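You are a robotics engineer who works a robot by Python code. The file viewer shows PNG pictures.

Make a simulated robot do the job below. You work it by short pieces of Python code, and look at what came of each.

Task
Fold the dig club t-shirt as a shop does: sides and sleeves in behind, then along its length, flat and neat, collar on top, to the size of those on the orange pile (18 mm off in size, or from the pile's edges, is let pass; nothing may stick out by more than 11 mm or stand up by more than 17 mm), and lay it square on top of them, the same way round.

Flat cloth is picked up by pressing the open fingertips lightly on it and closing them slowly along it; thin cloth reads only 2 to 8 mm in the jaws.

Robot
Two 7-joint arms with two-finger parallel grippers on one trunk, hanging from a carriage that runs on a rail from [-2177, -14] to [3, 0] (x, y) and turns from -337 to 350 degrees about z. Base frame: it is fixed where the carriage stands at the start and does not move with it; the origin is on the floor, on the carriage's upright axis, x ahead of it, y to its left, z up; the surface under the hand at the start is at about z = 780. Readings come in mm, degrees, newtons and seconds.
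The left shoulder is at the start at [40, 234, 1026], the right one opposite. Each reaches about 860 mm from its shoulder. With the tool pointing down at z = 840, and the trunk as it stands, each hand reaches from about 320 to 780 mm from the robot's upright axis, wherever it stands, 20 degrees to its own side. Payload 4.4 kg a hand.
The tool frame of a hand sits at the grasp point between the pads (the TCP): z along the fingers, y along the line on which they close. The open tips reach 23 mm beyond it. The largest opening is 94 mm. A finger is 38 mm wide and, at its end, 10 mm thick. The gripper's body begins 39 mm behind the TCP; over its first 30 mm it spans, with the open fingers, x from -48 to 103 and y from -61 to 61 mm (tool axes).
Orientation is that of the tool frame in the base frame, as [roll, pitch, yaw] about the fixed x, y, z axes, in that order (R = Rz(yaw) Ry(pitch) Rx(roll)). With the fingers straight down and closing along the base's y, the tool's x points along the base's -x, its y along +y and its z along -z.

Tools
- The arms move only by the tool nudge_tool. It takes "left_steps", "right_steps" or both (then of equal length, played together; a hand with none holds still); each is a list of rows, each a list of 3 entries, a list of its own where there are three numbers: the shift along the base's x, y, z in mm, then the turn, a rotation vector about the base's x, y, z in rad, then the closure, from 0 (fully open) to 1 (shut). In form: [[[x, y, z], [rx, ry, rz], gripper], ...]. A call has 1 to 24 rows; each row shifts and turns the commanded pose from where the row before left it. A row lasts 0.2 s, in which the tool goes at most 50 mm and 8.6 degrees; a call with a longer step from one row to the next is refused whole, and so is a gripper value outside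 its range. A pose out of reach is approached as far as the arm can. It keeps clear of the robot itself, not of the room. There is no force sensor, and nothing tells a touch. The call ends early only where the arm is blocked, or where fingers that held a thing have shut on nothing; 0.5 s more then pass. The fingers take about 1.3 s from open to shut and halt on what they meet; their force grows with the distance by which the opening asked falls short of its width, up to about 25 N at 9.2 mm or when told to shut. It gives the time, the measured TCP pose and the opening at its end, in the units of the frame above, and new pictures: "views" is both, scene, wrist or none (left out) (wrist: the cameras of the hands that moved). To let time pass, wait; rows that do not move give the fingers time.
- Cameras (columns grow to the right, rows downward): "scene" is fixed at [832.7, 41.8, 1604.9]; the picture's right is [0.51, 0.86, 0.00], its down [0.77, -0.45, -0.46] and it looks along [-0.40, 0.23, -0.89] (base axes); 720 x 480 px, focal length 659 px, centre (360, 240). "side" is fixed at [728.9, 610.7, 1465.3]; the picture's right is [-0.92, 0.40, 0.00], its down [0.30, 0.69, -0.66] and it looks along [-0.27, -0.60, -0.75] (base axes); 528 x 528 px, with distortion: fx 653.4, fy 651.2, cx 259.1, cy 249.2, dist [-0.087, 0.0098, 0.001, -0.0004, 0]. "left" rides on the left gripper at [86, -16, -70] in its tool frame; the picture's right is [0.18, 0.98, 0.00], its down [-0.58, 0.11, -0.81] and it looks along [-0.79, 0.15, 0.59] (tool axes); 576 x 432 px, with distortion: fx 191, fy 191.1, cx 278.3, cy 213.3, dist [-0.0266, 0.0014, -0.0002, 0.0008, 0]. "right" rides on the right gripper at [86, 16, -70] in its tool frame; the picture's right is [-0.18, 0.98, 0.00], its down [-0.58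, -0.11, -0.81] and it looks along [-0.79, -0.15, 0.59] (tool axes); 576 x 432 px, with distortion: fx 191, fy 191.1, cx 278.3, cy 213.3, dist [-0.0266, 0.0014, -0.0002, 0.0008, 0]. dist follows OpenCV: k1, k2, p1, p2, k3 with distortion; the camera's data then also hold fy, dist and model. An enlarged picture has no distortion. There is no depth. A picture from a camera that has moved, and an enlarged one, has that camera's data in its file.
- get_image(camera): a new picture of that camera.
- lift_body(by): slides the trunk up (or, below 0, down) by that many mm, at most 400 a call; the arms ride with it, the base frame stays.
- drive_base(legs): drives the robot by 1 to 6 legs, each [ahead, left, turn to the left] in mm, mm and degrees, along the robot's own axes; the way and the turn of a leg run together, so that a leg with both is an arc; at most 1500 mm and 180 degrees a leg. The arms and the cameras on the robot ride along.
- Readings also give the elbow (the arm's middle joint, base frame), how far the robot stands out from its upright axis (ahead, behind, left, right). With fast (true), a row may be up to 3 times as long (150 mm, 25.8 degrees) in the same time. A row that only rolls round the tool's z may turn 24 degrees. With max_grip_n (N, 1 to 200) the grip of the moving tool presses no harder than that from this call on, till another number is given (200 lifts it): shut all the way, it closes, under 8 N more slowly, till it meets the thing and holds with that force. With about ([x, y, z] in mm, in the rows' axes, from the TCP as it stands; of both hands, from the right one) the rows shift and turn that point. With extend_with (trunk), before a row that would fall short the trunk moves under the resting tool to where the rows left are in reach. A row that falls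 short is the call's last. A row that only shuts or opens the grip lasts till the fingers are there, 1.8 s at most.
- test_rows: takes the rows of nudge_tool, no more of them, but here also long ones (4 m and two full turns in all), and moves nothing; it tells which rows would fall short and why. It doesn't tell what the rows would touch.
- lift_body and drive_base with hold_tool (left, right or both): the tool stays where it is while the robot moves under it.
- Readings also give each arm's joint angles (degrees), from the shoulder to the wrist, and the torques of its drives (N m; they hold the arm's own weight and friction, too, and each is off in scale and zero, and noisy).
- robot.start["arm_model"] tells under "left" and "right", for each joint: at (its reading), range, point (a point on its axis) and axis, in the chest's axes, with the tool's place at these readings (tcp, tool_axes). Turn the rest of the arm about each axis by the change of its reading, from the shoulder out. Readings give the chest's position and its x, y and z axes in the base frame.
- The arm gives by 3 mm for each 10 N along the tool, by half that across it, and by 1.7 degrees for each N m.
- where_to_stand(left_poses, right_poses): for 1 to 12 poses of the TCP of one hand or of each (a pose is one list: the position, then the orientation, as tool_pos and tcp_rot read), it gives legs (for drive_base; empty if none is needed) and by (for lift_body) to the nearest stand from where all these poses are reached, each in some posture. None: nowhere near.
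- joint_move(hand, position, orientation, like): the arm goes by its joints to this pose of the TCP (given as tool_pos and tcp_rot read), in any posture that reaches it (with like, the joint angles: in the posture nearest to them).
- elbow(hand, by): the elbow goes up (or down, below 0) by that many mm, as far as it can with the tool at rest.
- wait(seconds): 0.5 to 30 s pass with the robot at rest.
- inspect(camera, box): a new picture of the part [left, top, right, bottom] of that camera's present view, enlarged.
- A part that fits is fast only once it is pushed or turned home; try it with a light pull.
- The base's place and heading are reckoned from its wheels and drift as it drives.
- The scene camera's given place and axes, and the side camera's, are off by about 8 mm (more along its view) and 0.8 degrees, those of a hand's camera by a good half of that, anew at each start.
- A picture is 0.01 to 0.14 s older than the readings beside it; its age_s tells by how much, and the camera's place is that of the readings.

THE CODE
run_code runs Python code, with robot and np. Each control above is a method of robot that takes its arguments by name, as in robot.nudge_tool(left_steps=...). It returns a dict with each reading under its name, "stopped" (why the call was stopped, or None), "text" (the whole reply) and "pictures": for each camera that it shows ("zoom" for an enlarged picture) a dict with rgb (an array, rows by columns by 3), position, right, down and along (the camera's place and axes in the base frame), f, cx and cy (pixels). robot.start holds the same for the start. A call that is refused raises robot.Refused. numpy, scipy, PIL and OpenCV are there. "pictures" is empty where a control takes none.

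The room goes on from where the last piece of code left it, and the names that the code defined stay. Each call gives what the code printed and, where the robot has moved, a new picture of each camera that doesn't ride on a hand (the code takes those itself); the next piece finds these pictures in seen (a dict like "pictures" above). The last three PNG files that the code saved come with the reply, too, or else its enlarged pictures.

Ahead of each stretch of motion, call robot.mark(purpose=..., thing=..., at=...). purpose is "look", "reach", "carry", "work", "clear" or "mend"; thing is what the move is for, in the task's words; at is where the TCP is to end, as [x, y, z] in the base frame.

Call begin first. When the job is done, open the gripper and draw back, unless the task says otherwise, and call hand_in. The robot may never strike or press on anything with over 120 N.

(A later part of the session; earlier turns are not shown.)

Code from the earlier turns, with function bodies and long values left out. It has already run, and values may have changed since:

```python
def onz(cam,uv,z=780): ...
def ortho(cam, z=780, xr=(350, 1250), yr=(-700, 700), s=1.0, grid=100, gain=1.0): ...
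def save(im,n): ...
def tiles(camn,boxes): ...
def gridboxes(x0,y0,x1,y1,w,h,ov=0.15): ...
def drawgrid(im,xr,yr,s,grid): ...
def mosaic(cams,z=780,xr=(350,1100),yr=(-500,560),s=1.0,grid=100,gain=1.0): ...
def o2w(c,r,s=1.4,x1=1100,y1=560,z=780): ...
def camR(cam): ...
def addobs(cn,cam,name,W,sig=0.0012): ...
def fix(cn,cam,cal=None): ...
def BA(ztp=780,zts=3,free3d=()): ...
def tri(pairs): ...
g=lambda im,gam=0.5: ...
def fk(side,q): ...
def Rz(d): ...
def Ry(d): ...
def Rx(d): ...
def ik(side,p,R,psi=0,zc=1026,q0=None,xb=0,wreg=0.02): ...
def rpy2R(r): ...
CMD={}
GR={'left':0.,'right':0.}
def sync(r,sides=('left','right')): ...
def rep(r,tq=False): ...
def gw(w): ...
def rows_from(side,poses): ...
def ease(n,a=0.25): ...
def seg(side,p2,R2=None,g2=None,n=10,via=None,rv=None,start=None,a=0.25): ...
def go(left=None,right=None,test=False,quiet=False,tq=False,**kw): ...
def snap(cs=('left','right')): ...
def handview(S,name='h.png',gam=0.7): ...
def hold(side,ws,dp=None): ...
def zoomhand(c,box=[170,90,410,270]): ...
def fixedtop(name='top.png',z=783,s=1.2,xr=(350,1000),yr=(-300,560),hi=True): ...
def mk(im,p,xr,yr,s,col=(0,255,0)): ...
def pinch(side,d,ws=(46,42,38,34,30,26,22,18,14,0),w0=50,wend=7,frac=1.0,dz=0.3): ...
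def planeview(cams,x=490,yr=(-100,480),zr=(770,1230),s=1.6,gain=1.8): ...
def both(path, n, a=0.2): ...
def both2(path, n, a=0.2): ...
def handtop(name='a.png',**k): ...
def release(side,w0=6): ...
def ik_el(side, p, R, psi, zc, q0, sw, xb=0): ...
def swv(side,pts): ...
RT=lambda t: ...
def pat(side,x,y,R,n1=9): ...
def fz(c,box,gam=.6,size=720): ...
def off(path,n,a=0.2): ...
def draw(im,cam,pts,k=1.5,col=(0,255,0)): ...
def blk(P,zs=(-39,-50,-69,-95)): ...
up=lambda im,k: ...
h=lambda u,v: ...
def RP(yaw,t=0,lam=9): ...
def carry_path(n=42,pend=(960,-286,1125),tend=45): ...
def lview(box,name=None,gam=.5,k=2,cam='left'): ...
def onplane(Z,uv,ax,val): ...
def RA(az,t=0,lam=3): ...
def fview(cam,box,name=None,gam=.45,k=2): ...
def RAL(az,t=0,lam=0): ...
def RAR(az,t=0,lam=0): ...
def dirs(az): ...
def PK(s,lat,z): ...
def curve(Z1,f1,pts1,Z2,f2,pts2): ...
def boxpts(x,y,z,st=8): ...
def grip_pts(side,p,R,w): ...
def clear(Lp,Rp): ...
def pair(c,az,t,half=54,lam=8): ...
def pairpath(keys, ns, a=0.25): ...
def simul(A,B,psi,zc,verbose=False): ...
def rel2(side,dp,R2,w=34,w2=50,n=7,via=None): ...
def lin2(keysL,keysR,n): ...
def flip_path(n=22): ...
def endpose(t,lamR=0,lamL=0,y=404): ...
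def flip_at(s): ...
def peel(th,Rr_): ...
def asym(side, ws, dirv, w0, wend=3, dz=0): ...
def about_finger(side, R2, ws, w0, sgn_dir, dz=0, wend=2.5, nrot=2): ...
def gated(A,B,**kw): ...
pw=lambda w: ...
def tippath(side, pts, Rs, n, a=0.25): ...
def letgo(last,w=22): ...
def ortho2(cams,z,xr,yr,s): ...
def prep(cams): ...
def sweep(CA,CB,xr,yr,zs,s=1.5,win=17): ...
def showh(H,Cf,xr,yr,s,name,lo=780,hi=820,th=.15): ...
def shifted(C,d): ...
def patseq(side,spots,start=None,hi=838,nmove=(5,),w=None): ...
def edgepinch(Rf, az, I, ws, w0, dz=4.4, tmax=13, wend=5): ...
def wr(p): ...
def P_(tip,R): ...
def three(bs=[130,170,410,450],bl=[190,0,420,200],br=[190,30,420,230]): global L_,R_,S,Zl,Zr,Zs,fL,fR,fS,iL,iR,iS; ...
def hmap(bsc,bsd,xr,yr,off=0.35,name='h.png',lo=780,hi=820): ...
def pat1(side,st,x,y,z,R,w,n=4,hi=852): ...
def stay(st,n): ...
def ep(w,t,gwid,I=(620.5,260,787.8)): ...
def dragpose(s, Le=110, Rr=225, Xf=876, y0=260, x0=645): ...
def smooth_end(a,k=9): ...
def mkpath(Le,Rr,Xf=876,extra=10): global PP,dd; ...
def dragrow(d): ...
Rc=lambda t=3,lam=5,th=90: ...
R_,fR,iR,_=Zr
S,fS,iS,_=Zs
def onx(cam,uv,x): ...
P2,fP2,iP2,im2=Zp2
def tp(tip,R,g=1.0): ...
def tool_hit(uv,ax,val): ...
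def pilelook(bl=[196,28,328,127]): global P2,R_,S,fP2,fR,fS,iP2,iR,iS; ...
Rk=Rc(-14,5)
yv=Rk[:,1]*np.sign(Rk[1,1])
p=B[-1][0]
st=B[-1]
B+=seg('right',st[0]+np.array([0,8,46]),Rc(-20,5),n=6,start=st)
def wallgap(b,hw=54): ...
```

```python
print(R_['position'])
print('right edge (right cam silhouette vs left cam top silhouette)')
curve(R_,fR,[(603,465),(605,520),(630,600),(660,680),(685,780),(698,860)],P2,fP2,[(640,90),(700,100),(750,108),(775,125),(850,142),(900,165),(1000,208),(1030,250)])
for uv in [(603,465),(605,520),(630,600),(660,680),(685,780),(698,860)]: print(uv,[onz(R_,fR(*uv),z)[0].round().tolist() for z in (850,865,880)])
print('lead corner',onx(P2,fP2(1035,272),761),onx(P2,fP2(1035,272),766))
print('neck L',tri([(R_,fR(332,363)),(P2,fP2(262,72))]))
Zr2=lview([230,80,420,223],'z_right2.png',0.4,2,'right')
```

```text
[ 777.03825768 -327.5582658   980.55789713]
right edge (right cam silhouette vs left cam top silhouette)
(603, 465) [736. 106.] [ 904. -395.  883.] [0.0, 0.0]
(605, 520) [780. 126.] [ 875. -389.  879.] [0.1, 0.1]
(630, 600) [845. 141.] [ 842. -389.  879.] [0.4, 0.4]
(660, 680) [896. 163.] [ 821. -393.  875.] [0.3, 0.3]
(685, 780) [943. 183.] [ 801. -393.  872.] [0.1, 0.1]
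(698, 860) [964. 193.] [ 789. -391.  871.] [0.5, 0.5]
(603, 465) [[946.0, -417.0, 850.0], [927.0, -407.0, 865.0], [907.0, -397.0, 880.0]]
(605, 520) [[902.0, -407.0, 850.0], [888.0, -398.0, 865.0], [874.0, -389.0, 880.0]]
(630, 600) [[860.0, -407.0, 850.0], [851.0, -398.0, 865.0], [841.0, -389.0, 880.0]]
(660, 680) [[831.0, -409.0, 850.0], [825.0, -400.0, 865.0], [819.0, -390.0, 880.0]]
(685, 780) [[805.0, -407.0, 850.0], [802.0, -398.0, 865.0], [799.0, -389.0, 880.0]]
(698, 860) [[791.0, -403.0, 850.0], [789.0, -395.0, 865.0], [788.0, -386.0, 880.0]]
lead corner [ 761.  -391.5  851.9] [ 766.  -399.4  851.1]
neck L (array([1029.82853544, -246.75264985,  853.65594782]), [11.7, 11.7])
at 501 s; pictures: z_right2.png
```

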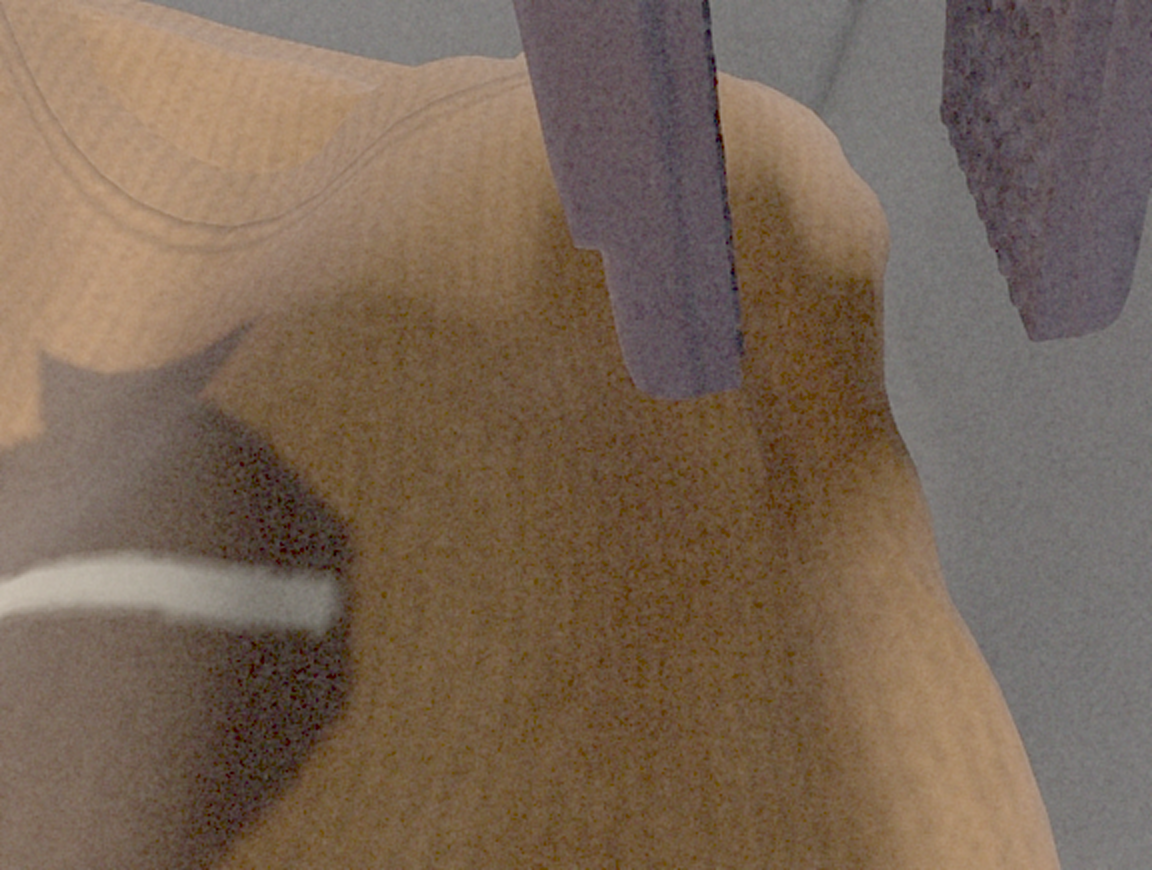

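```python
Rh=Rc(-35,0)
B=seg('right',tp((877,-417,900),Rh)[0],Rh,gw(1),n=7,via=[873,-380,930])
B+=seg('right',tp((877,-418.5,841),Rh)[0],n=7,start=B[-1])
print([wallgap(b) for b in B])
simul([(*CMD['left'],1)]*2,[B[6],B[-1]],51.2,1053,True)
robot.mark(purpose='mend',thing='top shirt of the orange pile (dragged 18 mm; push it back)',at=[877,-382,860])
r=gated(None,B,tq=True)
pilelook([196,36,328,135])
```

```text
[(np.float64(32.0), np.float64(78.7)), (np.float64(29.7), np.float64(81.8)), (np.float64(26.8), np.float64(84.0)), (np.float64(23.3), np.float64(85.4)), (np.float64(19.3), np.float64(85.9)), (np.float64(14.4), np.float64(85.6)), (np.float64(11.6), np.float64(85.2)), (np.float64(11.5), np.float64(85.1)), (np.float64(11.2), np.float64(84.8)), (np.float64(11.0), np.float64(84.5)), (np.float64(10.7), np.float64(84.3)), (np.float64(10.4), np.float64(84.0)), (np.float64(10.2), np.float64(83.8)), (np.float64(10.1), np.float64(83.7))]
0 [485. 110. 945.] [ 78  -8 -81  89  78 -42   0] 0.0 [133. 405. 979.] | [ 877. -404.  919.] [ 101   79 -111   25   66  -86   -1] 0.0 [ 554. -262. 1061.]
1 [485. 110. 945.] [ 78  -8 -81  89  78 -42   0] 0.0 [133. 405. 979.] | [ 877. -405.  860.] [  85   76 -110   20   77  -79    0] 0.0 [ 559. -248. 1033.]
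max step [(np.float64(10.1), np.float64(2.7))]
every row is in reach
t 503.7 stopped None base [0.1, 4.1, 51.2] chest [0.0, -0.0, 1053.9] out [480.0, 90.0, 300.0, 970.0]
  left [485.5 110.7 945.6] err [0.5 0.7 0.6] rerr [-0.  -0.1 -0.1] w 89.9 q [78, -8, -81, 89, 78, -42, -1] elb [132.0, 405.0, 980.0]
    tq [20.96, -1.92, 9.74, 2.12, 0.13, 0.6, 0.02]
  right [ 876.9 -405.   860. ] err [-0.1  0.3  0.2] rerr [0.2 0.3 0.2] w 0.0 q [84, 76, -108, 19, 77, -79, -1] elb [560.0, -246.0, 1032.0]
    tq [8.75, 3.63, 2.46, -3.26, -0.72, 0.11, -0.22]
at 504 s; pictures: scene, side, z_side.png, z_pile2.png, z_right.png
```

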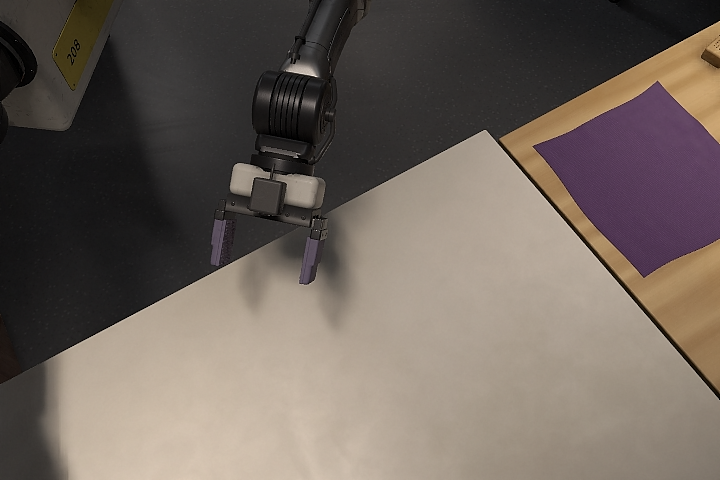

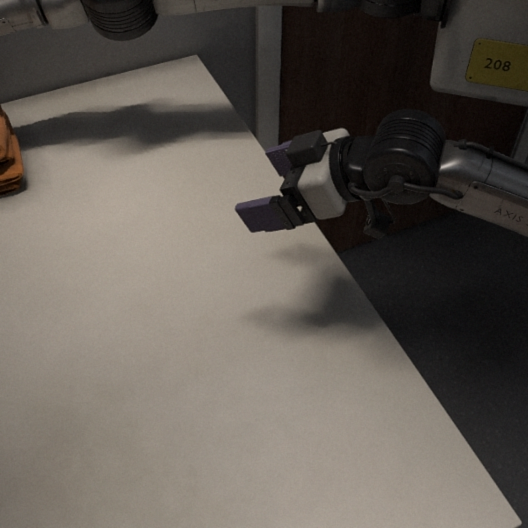

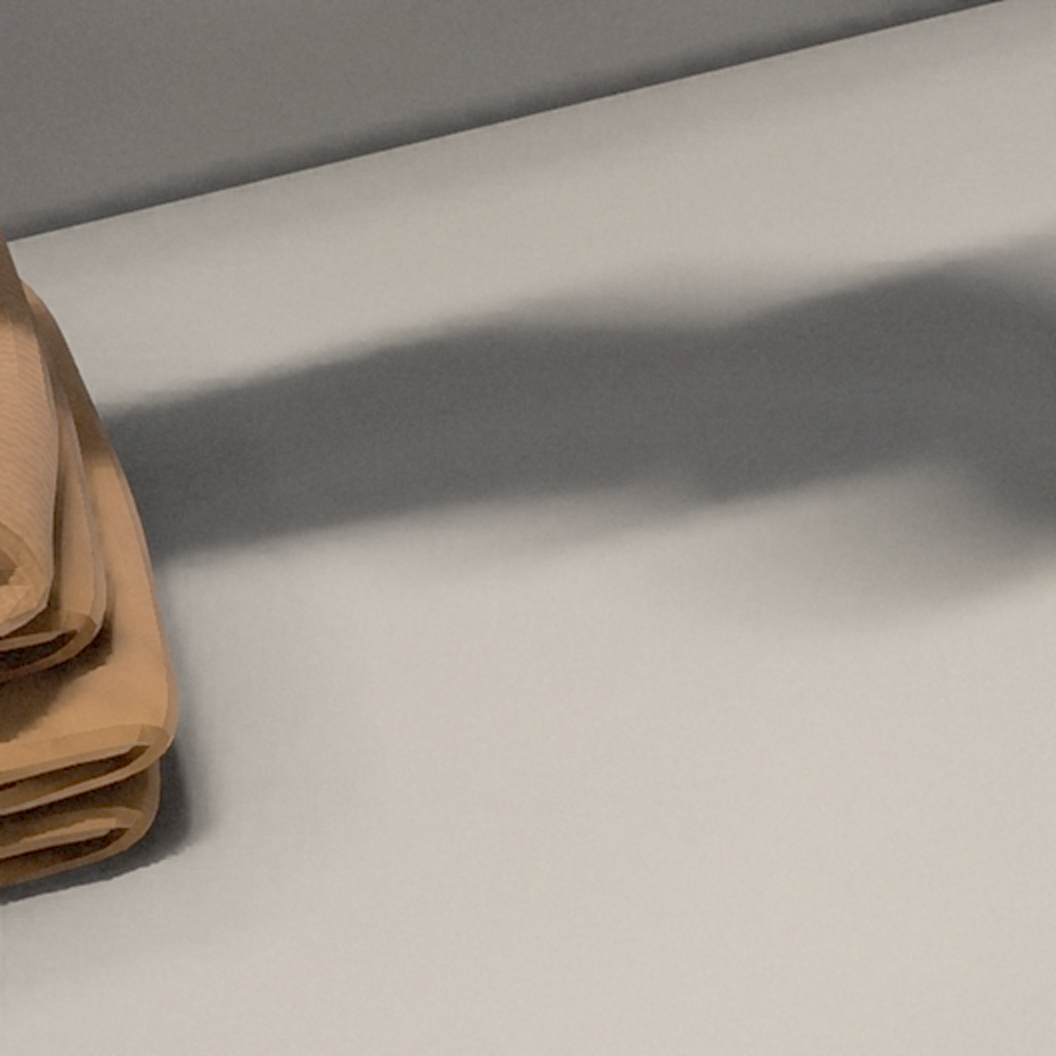

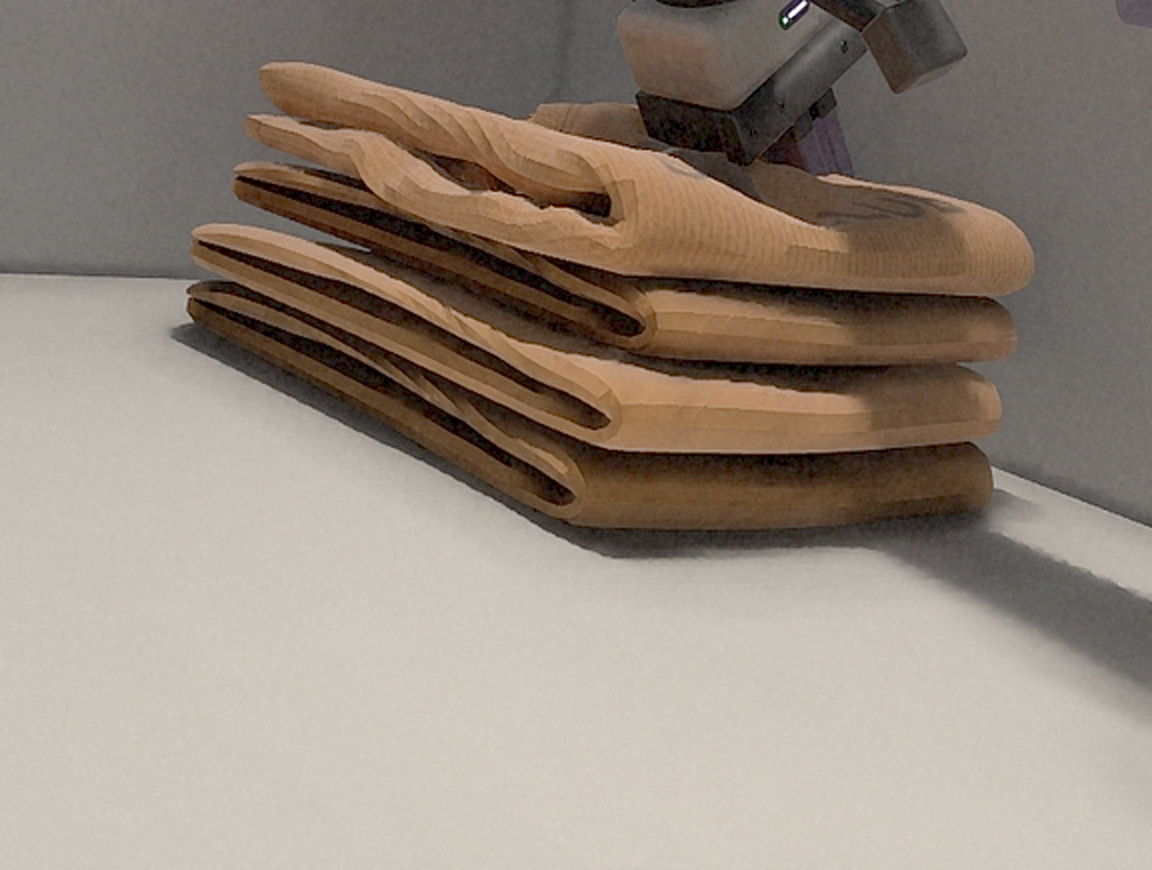

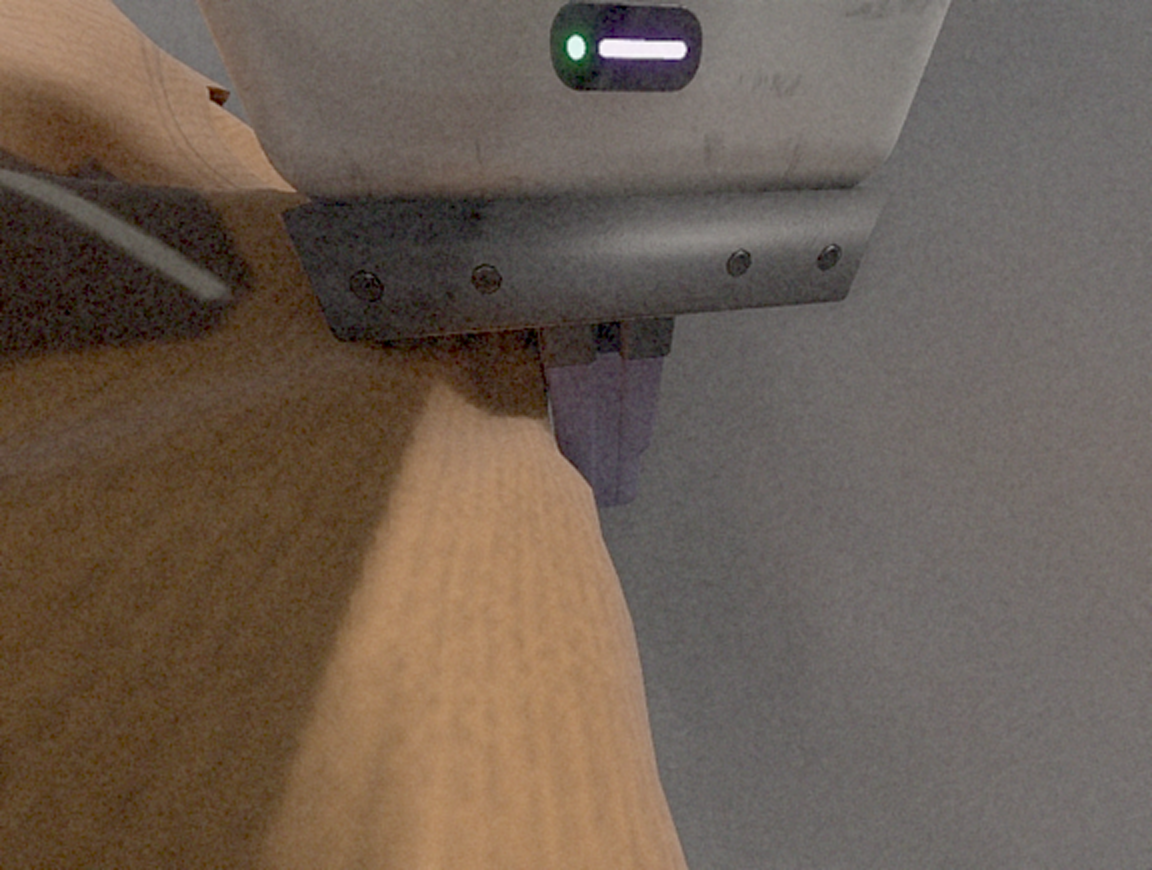

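```python
B=[tp((877,-418.5+d,840.5),Rh,GR['right']) for d in (2,5.5,9,12,14)]
r=gated(None,B,tq=True)
pilelook([196,36,328,135])
```

```text
max step [(np.float64(3.5), np.float64(0.0))]
every row is in reach
t 505.2 stopped None base [0.1, 4.1, 51.2] chest [0.1, -0.4, 1054.0] out [480.0, 90.0, 300.0, 960.0]
  left [485.5 110.3 945.5] err [0.5 0.3 0.5] rerr [-0.1 -0.1 -0.1] w 89.9 q [78, -8, -81, 89, 78, -42, -1] elb [132.0, 405.0, 980.0]
    tq [21.06, -1.65, 9.53, 2.43, 0.0, 0.64, 0.05]
  right [ 877.3 -392.3  859.9] err [ 0.3 -1.   0.6] rerr [0.1 0.3 0.1] w 0.0 q [86, 77, -108, 24, 74, -81, 3] elb [557.0, -253.0, 1037.0]
    tq [8.82, 1.13, 3.36, -1.42, -0.3, 0.2, -0.27]
at 505 s; pictures: scene, side, z_side.png, z_pile2.png, z_right.png
```

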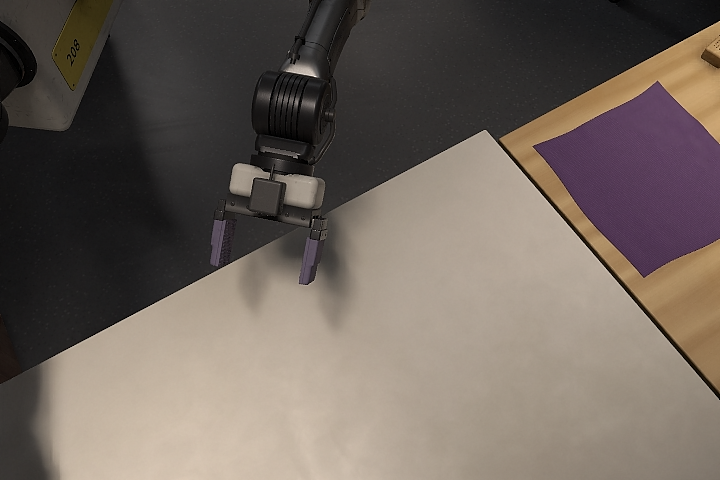

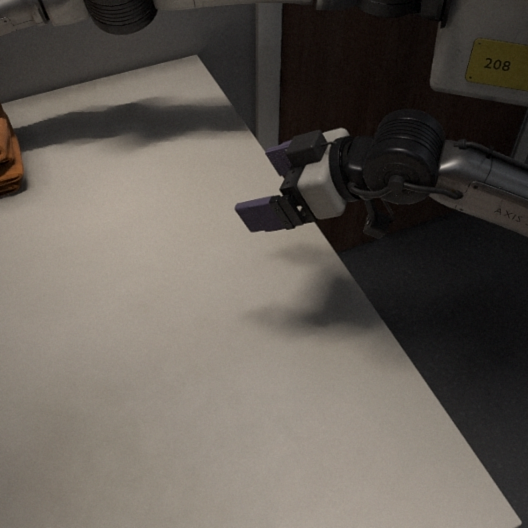

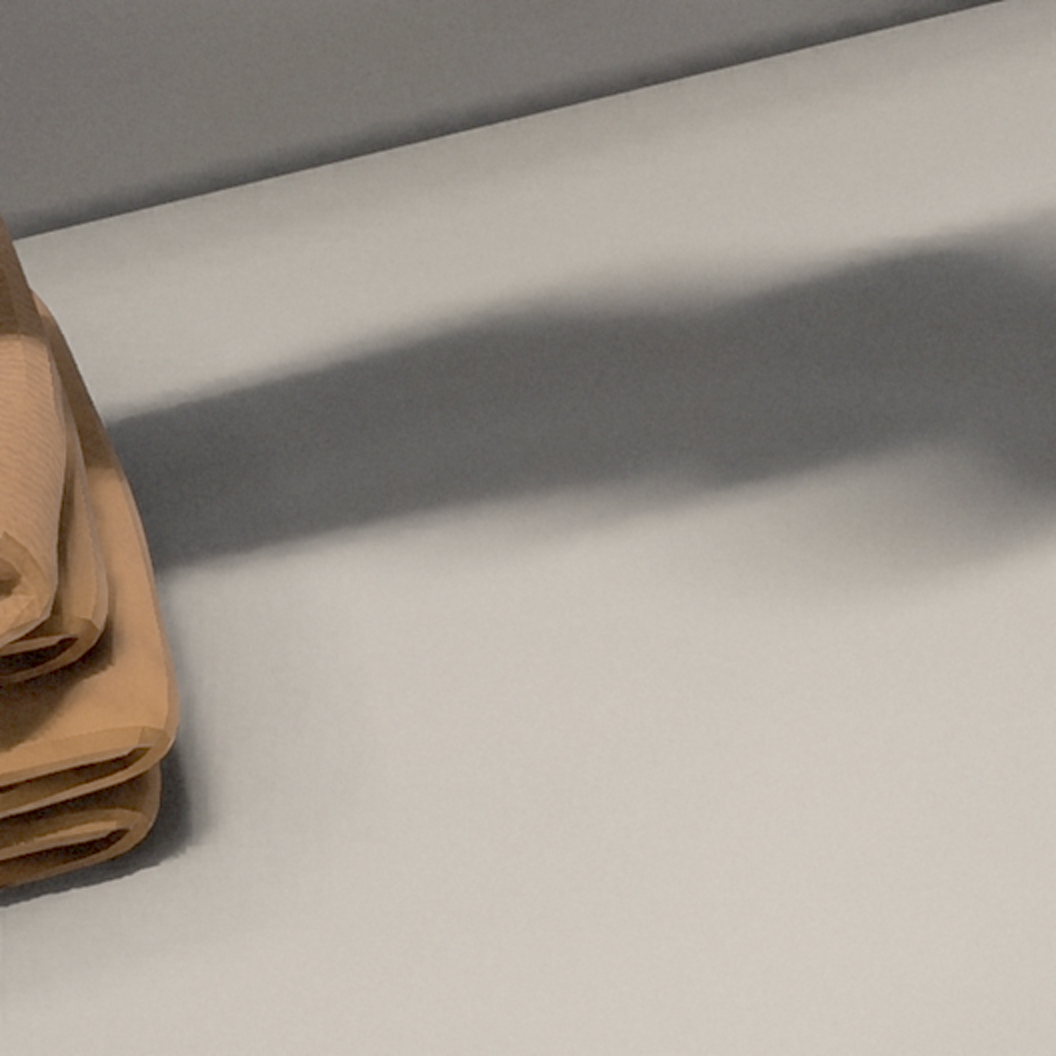

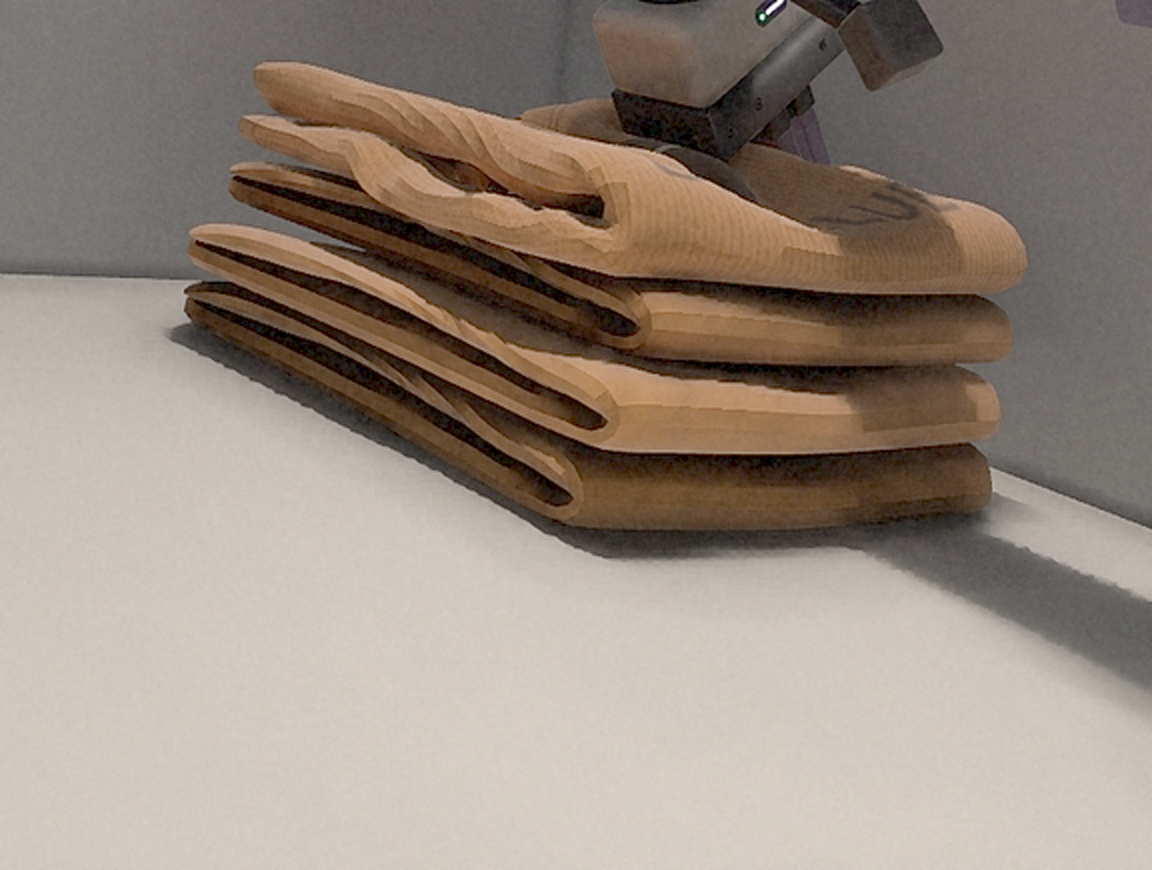

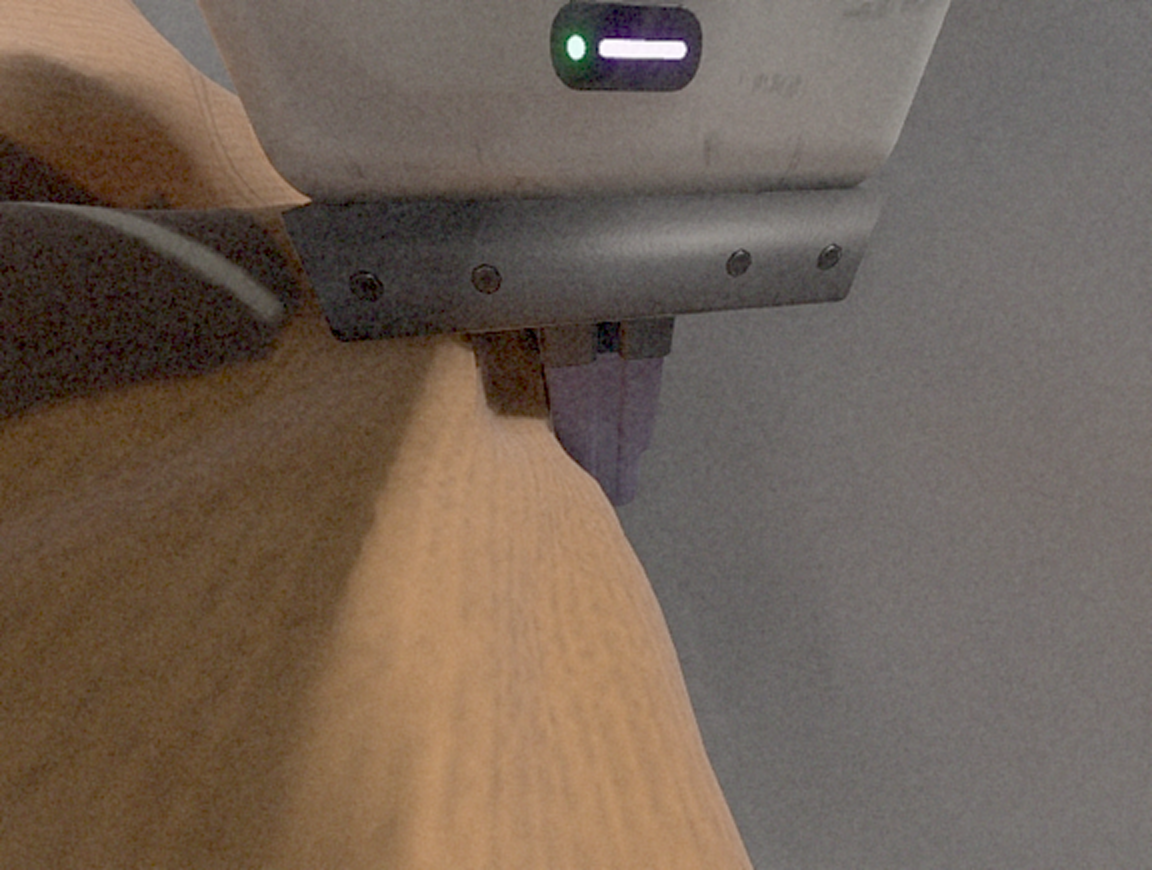

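```python
def snap():
    z=robot.inspect(camera='side',box=[0,140,60,200])['pictures']['zoom']; return fix('side',z)
s_a=snap()
B=[tp((877,-418.5+d,840.5),Rh,GR['right']) for d in (16,19,22)]
r=gated(None,B,tq=True)
s_b=snap()
save(np.hstack([g(s_a['rgb'],.5)[:,:300],g(s_b['rgb'],.5)[:,:300]]).repeat(2,0).repeat(2,1),'cmp.png')
P2,fP2,iP2,_=lview([196,36,328,135],'z_pile2.png',0.55,2,'left')
```

```text
max step [(np.float64(3.0), np.float64(0.0))]
every row is in reach
t 506.0 stopped None base [0.1, 4.1, 51.2] chest [0.4, -0.5, 1054.0] out [480.0, 90.0, 300.0, 960.0]
  left [485.9 110.1 945.6] err [0.9 0.1 0.6] rerr [-0.1 -0.1 -0.1] w 89.9 q [78, -8, -81, 89, 78, -42, -1] elb [132.0, 405.0, 980.0]
    tq [20.8, -2.39, 9.56, 2.12, 0.03, 0.53, 0.04]
  right [ 877.5 -384.2  860.5] err [ 0.5 -0.9  1.2] rerr [-0.   0.3  0.1] w 0.0 q [87, 78, -108, 27, 73, -82, 5] elb [556.0, -257.0, 1039.0]
    tq [8.82, 0.88, 3.81, -1.44, -0.12, 0.01, -0.25]
at 506 s; pictures: scene, side, cmp.png, z_pile2.png
```

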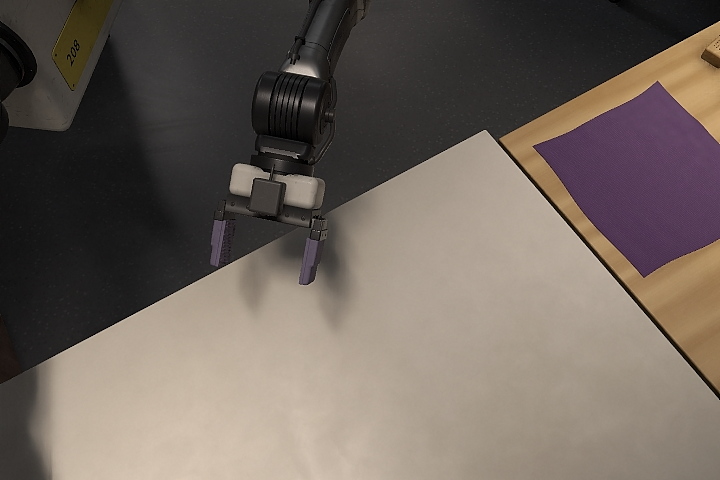

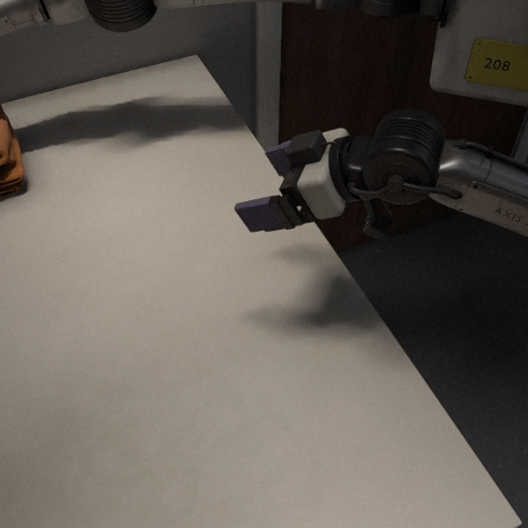

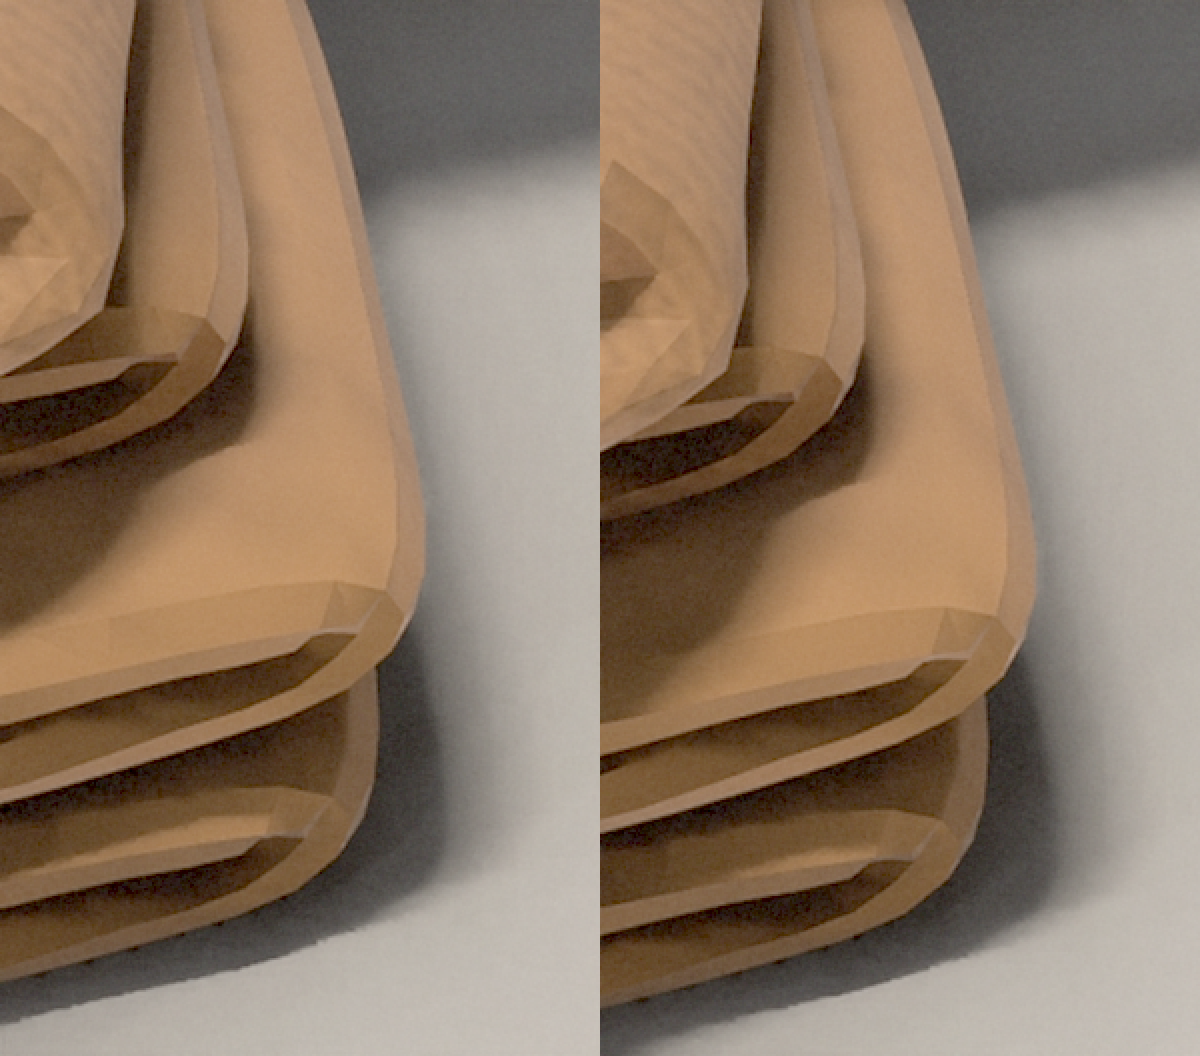

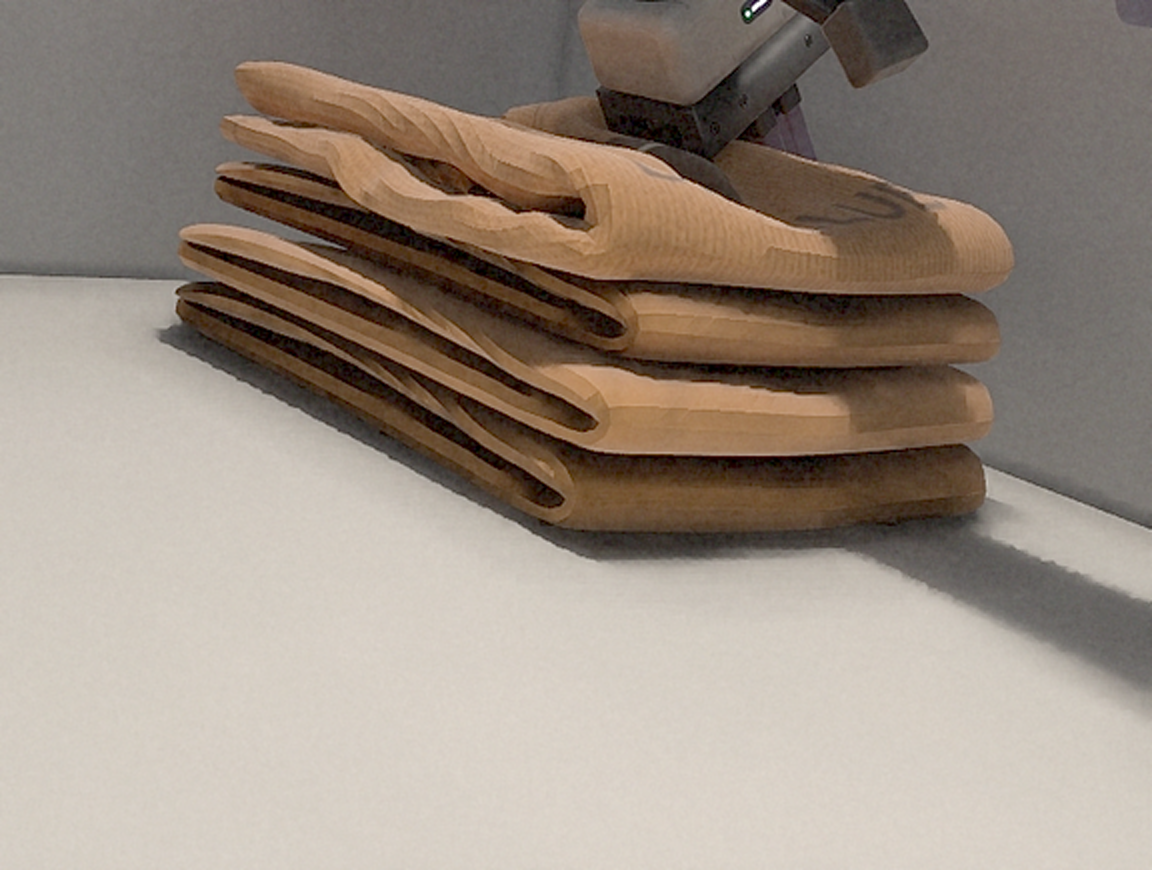

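```python
Rh2=Rc(-21,2)
B=tippath('right',[(877,-401,839),(877,-401.6,831.8)],[Rc(-29,1),Rh2],5)
B+=[tp((877,-401.6+d,831.8+z),Rh2,GR['right']) for d,z in ((2.5,0),(6,.7),(9.5,1.7),(13,2.7))]
print([wallgap(b) for b in B])
simul([(*CMD['left'],1)]*2,[B[4],B[-1]],51.2,1053,True)
s_a=snap()
r=gated(None,B,tq=True)
s_b=snap()
save(np.hstack([g(s_a['rgb'],.5)[:,:300],g(s_b['rgb'],.5)[:,:300]]).repeat(2,0).repeat(2,1),'cmp.png')
P2,fP2,iP2,_=lview([196,36,328,135],'z_pile2.png',0.55,2,'left')
R_,fR,iR,_=lview([20,0,556,400],'z_right.png',0.5,2,'right')
```

```text
[(np.float64(28.2), np.float64(97.6)), (np.float64(20.4), np.float64(83.3)), (np.float64(14.7), np.float64(71.5)), (np.float64(10.3), np.float64(60.6)), (np.float64(8.2), np.float64(54.7)), (np.float64(10.7), np.float64(57.2)), (np.float64(14.2), np.float64(60.7)), (np.float64(17.7), np.float64(64.2)), (np.float64(21.2), np.float64(67.7))]
0 [485. 110. 945.] [ 78  -8 -81  89  78 -42   0] 0.0 [133. 405. 979.] | [ 876. -393.  853.] [  84   78 -102   20   86  -79   -4] 0.0 [ 554. -260. 1036.]
1 [485. 110. 945.] [ 78  -8 -81  89  78 -42   0] 0.0 [133. 405. 979.] | [ 876. -380.  856.] [  87   80 -102   26   83  -80    0] 0.0 [ 550. -271. 1041.]
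max step [(np.float64(3.9), np.float64(3.7))]
every row is in reach
t 508.3 stopped None base [0.1, 4.1, 51.2] chest [0.3, -0.3, 1053.9] out [480.0, 90.0, 300.0, 960.0]
  left [485.8 110.5 945.6] err [0.8 0.5 0.6] rerr [-0.1 -0.1 -0.1] w 89.9 q [78, -8, -81, 89, 78, -42, -1] elb [132.0, 405.0, 980.0]
    tq [21.46, -1.82, 9.96, 2.17, 0.03, 0.58, -0.04]
  right [ 876.8 -380.3  856.5] err [0.5 0.1 0.5] rerr [-0.  -0.2 -0.1] w 0.0 q [86, 80, -102, 26, 82, -80, 0] elb [550.0, -271.0, 1042.0]
    tq [7.93, 2.06, 3.69, -1.4, -0.28, 0.05, -0.1]
at 508 s; pictures: scene, side, cmp.png, z_pile2.png, z_right.png
```

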